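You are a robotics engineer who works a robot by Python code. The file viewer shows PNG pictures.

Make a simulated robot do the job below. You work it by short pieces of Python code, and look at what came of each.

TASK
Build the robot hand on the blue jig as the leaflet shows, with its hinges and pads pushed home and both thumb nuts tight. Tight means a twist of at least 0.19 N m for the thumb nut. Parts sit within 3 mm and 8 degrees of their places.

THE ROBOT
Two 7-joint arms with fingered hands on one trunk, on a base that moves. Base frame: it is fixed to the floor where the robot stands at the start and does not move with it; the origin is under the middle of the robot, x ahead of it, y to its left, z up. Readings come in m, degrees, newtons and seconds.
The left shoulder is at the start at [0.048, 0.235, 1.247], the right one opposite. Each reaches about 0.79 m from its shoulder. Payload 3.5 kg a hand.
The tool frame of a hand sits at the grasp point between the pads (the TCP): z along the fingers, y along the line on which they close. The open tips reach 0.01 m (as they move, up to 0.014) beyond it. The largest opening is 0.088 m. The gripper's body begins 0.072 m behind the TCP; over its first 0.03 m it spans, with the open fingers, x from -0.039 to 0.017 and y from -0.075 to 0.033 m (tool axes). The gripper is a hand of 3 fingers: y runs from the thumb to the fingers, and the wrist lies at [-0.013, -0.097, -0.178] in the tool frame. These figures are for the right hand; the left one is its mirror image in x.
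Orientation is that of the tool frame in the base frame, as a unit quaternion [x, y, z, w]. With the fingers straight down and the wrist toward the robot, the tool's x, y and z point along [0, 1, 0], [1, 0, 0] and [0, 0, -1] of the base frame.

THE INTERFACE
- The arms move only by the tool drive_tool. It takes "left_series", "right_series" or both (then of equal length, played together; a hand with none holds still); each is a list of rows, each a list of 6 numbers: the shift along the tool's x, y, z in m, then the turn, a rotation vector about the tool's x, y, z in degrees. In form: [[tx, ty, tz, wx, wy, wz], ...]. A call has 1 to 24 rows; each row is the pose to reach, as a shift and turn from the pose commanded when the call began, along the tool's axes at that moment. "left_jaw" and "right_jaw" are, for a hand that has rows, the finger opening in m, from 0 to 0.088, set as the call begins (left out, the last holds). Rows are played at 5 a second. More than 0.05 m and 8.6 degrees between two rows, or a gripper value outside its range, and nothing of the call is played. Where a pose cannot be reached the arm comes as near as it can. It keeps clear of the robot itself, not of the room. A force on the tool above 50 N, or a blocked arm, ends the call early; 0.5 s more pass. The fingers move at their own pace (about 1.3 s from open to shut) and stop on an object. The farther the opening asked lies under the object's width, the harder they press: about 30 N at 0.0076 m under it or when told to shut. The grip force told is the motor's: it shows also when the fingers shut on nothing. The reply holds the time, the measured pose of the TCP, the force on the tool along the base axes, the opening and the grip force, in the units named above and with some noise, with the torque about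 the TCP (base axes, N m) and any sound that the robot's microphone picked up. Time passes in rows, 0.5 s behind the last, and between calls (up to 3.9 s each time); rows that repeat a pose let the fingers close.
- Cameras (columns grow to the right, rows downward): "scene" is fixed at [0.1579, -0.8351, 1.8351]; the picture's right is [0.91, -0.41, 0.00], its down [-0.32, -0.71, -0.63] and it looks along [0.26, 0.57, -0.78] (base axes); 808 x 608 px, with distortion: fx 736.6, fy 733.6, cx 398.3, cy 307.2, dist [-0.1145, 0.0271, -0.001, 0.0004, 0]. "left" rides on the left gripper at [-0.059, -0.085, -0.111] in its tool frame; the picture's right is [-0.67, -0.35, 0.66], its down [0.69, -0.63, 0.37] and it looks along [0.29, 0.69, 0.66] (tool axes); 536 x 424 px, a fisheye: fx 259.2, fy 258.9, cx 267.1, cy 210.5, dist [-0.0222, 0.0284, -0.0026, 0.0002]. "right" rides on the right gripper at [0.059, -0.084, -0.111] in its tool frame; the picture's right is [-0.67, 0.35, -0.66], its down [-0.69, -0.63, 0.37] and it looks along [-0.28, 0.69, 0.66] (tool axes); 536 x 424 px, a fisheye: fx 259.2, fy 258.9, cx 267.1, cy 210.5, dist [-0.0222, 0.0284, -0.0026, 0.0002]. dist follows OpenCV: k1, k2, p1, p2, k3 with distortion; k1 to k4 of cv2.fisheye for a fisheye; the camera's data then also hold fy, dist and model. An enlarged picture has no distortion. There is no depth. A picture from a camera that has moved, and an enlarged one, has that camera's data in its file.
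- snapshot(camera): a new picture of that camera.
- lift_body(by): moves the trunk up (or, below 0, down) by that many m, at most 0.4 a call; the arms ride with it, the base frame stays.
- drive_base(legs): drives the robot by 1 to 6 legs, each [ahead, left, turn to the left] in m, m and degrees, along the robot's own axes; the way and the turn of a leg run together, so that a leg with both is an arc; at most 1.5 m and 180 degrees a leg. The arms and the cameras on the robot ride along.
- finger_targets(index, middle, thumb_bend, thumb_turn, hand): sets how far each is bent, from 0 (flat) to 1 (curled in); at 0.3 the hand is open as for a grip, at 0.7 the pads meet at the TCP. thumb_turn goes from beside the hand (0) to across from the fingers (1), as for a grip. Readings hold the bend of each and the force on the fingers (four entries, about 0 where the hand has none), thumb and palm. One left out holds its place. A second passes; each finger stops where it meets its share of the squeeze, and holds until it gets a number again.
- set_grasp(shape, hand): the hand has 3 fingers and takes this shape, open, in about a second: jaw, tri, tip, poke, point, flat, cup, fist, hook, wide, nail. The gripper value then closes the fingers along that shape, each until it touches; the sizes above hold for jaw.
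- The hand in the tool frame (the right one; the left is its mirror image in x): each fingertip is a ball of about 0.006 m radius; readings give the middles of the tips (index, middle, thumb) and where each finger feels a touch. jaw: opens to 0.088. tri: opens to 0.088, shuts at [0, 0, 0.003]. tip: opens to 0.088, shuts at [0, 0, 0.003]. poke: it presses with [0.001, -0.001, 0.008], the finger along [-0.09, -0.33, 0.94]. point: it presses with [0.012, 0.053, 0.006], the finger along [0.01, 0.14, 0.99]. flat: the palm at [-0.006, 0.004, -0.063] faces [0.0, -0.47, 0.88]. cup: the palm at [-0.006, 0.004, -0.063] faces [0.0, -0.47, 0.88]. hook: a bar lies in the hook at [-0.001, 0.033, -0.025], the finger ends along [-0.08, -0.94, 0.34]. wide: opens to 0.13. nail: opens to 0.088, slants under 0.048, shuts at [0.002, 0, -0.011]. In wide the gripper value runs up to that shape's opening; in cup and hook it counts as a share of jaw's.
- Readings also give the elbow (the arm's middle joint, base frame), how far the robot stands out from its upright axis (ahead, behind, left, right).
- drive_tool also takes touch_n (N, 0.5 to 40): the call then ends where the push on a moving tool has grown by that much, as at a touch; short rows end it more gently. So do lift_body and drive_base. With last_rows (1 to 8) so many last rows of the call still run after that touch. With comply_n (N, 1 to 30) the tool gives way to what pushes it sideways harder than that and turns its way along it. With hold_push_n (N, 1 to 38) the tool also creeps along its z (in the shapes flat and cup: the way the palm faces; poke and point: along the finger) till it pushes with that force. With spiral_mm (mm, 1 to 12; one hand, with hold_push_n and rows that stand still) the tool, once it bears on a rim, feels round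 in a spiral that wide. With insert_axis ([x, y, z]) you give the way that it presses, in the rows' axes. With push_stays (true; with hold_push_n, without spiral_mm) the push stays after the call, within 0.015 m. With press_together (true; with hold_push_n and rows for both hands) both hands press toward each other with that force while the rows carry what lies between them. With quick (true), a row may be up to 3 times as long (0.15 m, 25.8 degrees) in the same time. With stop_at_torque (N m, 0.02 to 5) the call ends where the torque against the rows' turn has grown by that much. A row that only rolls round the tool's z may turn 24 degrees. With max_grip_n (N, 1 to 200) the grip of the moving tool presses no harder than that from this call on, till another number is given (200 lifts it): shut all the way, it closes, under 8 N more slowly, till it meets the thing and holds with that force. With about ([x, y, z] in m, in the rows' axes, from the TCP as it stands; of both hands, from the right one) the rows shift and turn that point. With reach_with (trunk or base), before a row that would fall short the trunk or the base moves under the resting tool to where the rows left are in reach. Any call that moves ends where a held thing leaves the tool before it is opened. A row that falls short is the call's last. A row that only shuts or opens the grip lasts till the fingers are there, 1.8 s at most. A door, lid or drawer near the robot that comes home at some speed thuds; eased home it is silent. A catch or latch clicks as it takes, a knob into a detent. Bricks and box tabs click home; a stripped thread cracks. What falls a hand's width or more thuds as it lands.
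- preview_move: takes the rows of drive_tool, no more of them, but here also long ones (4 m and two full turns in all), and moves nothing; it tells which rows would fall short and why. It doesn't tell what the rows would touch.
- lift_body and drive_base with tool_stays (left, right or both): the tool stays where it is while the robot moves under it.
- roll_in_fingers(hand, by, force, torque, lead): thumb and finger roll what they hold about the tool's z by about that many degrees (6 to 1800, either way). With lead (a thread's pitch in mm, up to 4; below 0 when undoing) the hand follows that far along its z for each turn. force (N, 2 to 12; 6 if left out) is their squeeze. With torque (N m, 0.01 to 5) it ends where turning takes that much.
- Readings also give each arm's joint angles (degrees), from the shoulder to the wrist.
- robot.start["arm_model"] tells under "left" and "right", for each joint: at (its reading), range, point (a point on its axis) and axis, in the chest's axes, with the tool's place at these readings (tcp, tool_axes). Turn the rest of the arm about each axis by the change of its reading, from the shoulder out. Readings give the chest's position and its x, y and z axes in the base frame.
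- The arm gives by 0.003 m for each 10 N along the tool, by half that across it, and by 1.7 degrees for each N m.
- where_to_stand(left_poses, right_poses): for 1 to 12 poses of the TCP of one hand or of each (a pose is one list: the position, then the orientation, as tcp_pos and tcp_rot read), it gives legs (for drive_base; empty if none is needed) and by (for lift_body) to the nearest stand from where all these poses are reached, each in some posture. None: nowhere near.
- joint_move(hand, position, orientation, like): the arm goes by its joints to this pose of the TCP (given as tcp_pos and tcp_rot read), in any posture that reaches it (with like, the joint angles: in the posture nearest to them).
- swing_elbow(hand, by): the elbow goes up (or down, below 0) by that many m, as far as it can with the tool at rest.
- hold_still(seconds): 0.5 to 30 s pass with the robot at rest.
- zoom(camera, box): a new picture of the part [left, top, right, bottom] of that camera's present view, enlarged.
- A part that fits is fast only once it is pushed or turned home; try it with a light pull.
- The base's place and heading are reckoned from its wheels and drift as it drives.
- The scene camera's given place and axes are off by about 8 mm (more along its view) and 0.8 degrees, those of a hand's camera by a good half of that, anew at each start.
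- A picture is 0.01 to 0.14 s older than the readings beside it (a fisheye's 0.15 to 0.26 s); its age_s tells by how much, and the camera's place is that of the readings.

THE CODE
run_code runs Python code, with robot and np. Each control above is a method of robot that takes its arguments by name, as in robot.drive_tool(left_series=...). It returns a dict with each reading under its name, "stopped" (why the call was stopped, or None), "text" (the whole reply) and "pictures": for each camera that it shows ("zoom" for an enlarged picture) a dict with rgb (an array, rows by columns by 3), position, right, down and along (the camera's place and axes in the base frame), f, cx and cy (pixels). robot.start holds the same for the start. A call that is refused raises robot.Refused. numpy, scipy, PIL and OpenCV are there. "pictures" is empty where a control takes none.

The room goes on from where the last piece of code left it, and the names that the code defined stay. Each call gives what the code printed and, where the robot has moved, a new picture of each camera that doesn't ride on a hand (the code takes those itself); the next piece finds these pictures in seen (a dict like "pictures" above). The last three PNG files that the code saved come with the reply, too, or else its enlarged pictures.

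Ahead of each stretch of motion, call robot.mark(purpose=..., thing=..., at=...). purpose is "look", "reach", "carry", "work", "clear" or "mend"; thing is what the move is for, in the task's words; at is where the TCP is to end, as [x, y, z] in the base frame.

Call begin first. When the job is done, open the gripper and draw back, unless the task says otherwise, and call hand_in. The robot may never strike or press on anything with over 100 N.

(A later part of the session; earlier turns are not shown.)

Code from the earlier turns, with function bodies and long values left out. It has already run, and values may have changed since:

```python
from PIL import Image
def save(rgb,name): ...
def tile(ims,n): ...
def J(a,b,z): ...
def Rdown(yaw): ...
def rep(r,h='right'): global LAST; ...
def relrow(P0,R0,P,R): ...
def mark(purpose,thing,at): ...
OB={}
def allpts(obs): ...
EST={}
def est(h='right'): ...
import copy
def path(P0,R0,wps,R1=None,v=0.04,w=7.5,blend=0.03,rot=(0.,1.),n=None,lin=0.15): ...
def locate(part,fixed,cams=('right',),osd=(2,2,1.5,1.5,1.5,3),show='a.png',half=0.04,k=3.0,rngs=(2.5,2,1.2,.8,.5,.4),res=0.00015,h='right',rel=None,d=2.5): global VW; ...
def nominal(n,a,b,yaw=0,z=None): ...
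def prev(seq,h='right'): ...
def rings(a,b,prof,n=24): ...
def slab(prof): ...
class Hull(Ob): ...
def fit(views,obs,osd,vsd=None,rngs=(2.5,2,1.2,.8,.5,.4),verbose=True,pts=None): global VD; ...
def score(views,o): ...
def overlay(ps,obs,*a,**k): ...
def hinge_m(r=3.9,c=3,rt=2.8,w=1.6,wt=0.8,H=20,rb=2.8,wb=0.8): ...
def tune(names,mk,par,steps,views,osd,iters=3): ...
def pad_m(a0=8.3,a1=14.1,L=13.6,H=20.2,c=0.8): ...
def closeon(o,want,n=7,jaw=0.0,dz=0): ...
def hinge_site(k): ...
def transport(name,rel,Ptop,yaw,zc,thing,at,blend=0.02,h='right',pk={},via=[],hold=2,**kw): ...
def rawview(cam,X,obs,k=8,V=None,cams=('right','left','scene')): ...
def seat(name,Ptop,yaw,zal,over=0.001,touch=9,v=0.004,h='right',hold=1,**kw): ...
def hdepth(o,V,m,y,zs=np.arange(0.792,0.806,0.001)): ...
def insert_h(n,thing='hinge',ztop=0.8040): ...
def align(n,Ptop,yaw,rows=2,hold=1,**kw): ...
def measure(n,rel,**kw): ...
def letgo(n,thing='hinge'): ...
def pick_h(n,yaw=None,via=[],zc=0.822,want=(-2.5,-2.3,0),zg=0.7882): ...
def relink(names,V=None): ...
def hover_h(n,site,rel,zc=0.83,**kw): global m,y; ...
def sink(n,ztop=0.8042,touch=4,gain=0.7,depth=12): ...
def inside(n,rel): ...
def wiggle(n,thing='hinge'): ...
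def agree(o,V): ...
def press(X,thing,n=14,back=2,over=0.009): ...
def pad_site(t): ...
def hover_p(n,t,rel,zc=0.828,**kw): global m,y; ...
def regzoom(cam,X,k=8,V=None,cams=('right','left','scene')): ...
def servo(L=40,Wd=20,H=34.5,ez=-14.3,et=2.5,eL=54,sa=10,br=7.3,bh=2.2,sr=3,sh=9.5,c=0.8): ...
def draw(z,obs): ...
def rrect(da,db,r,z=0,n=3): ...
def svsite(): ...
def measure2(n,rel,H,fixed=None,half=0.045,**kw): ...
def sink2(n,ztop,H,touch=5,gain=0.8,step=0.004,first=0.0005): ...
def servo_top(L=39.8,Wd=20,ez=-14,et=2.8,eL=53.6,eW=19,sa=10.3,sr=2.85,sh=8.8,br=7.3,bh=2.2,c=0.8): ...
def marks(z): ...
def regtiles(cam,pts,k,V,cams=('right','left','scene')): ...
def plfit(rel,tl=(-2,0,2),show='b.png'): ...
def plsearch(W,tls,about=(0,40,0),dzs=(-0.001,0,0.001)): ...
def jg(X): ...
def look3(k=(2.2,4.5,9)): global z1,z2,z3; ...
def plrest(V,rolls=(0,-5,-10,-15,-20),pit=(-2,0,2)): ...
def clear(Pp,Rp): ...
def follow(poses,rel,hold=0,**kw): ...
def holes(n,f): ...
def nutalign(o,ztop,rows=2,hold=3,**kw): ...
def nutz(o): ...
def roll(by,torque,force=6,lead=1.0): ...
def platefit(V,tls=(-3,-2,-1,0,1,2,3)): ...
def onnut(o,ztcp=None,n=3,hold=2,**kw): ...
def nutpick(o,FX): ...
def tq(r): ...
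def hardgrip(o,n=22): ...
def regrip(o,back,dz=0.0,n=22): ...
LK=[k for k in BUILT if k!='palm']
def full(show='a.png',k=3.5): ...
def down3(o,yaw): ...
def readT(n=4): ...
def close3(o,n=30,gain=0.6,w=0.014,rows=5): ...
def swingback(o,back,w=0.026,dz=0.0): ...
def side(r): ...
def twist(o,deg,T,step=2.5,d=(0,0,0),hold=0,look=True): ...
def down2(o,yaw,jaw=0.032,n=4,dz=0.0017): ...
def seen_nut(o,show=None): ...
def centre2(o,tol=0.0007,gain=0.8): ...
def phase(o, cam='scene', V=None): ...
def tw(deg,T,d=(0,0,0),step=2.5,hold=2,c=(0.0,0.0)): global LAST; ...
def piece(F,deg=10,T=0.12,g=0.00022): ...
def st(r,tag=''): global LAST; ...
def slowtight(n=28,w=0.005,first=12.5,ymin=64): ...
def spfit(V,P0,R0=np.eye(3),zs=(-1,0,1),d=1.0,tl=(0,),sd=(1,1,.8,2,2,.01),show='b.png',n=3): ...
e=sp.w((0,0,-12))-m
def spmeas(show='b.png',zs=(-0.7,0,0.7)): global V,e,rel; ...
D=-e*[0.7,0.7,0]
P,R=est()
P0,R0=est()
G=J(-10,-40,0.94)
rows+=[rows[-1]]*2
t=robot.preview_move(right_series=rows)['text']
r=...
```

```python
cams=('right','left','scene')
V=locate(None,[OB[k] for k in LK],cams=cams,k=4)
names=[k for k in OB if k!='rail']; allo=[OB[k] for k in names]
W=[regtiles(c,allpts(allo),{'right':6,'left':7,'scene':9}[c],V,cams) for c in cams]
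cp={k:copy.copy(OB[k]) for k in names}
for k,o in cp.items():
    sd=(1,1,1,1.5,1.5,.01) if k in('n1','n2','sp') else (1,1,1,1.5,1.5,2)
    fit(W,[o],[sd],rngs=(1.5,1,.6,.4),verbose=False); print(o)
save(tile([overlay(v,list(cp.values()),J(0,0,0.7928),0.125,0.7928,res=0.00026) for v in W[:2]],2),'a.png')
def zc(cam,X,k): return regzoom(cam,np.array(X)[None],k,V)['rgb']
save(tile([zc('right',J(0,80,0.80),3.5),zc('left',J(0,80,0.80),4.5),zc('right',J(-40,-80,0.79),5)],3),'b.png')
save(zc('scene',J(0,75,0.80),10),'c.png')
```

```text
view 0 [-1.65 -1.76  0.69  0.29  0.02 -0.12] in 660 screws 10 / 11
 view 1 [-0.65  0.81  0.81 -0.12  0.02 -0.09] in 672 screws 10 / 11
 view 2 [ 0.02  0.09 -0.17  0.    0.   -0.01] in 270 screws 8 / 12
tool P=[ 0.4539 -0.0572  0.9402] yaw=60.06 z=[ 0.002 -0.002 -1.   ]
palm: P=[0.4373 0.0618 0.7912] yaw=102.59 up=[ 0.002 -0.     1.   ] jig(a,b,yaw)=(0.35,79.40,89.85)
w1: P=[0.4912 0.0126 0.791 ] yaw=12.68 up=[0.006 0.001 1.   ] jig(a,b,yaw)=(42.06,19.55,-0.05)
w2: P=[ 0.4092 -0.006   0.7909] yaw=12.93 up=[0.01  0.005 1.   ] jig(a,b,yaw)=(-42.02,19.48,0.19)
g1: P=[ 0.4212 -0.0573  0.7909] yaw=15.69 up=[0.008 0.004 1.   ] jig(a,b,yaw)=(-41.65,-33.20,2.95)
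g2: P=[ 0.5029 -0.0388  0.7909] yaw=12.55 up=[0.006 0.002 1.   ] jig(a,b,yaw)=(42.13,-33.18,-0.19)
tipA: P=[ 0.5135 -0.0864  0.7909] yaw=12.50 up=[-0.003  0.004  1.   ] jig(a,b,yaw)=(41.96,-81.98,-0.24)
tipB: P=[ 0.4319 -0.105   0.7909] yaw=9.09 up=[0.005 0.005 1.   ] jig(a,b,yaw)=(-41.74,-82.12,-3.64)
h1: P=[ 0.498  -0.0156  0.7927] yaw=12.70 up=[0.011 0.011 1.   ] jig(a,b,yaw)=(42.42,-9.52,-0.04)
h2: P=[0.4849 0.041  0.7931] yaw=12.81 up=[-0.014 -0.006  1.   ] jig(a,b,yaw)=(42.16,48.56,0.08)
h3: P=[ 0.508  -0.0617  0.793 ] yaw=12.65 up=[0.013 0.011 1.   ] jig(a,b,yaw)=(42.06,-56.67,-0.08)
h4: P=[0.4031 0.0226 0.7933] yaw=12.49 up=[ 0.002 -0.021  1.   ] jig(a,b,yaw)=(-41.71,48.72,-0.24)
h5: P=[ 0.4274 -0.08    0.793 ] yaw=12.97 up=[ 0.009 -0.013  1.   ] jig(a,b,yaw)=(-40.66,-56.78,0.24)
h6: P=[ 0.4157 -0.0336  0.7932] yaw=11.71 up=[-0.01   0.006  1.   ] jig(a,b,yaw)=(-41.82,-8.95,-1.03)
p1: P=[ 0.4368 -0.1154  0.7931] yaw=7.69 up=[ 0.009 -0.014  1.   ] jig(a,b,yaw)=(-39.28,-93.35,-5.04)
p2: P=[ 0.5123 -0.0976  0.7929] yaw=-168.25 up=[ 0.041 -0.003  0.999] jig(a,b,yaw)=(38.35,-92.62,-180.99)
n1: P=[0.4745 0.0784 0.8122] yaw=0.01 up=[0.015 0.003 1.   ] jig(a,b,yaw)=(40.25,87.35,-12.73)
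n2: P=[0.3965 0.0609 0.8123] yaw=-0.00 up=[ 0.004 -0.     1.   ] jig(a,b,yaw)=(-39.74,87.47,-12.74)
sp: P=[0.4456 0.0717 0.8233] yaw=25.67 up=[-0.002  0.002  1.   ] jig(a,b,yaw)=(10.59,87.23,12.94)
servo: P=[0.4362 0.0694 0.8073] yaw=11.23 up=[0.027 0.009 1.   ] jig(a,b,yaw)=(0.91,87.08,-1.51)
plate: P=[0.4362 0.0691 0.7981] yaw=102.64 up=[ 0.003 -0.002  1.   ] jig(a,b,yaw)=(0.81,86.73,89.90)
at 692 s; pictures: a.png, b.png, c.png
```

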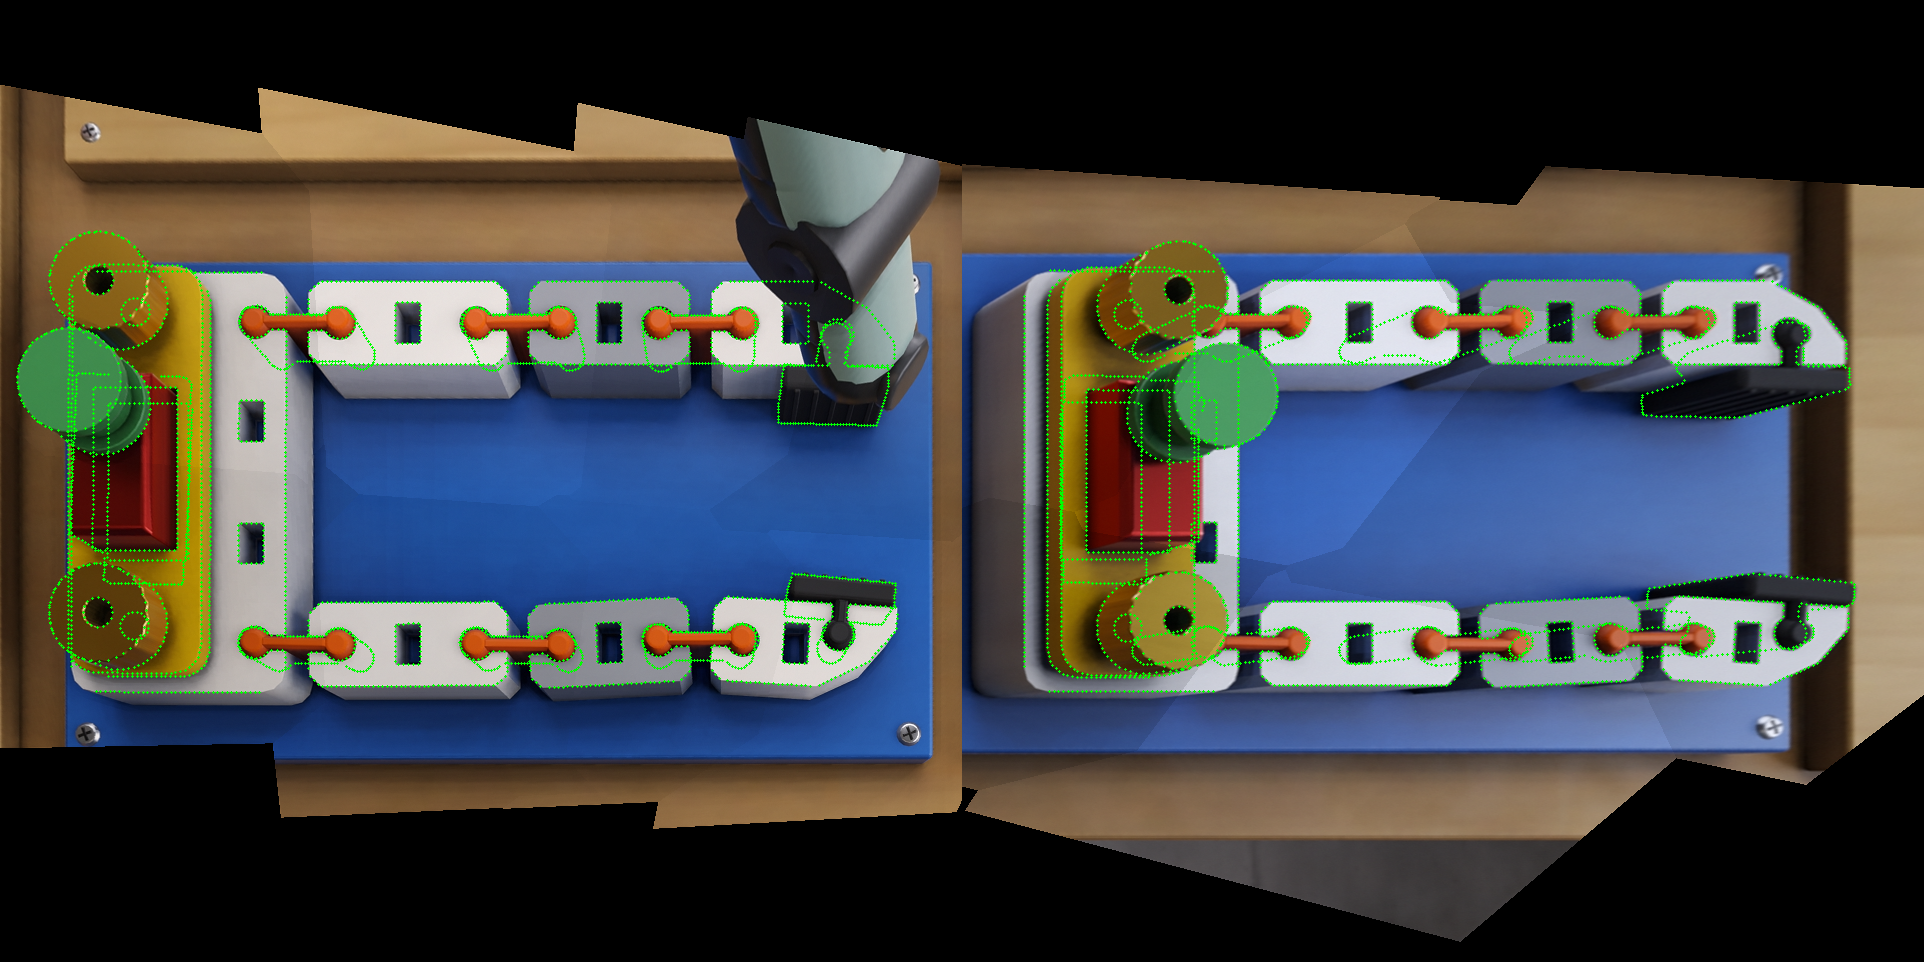

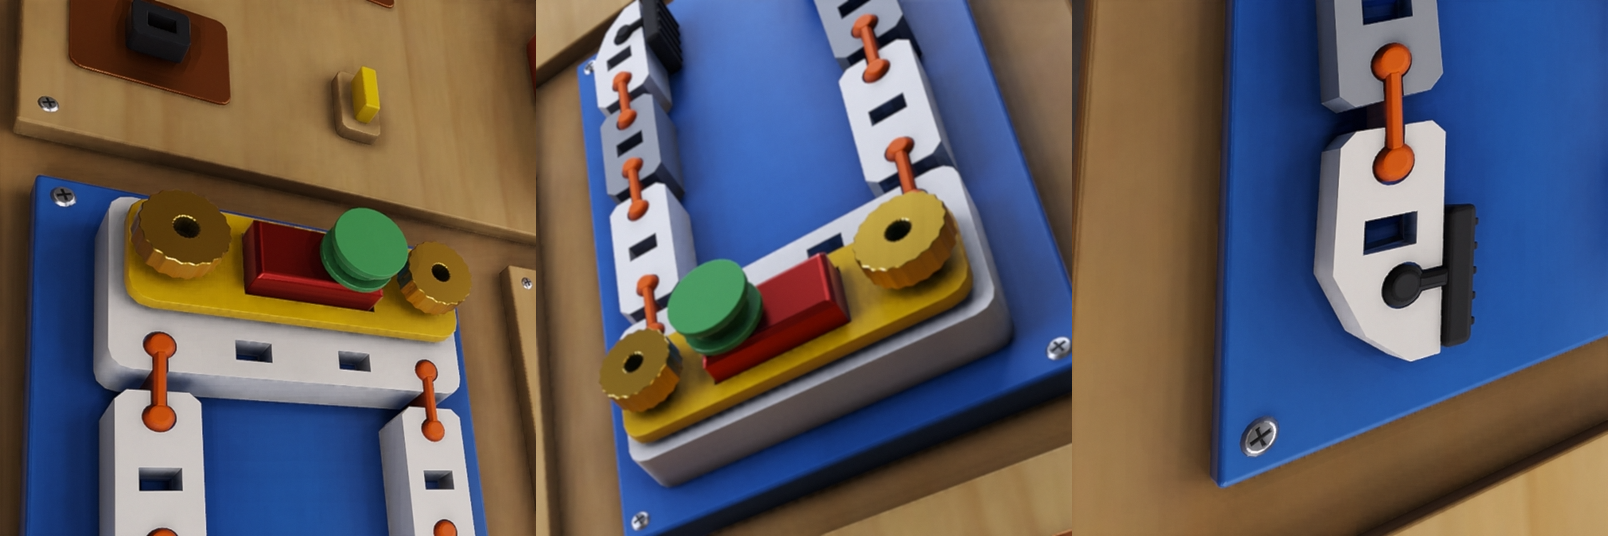

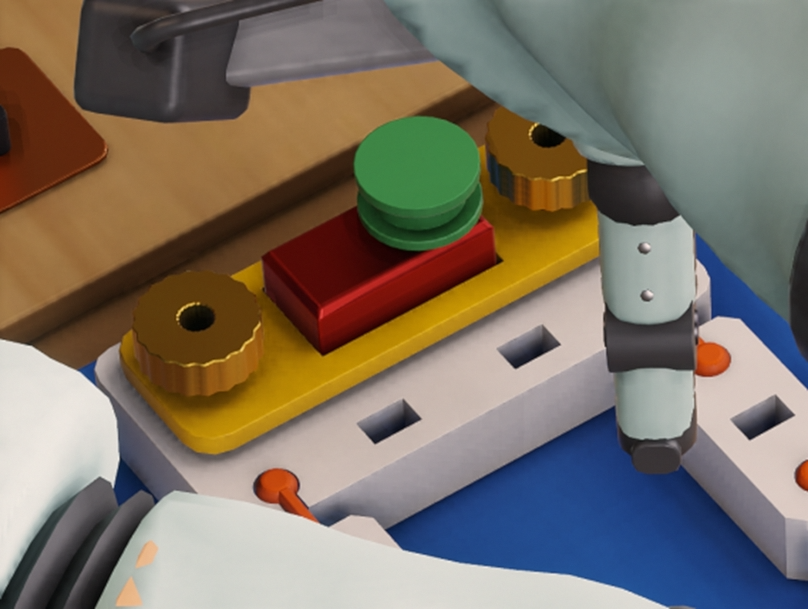

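Request:
hand_in()

```text
Handed in.
```

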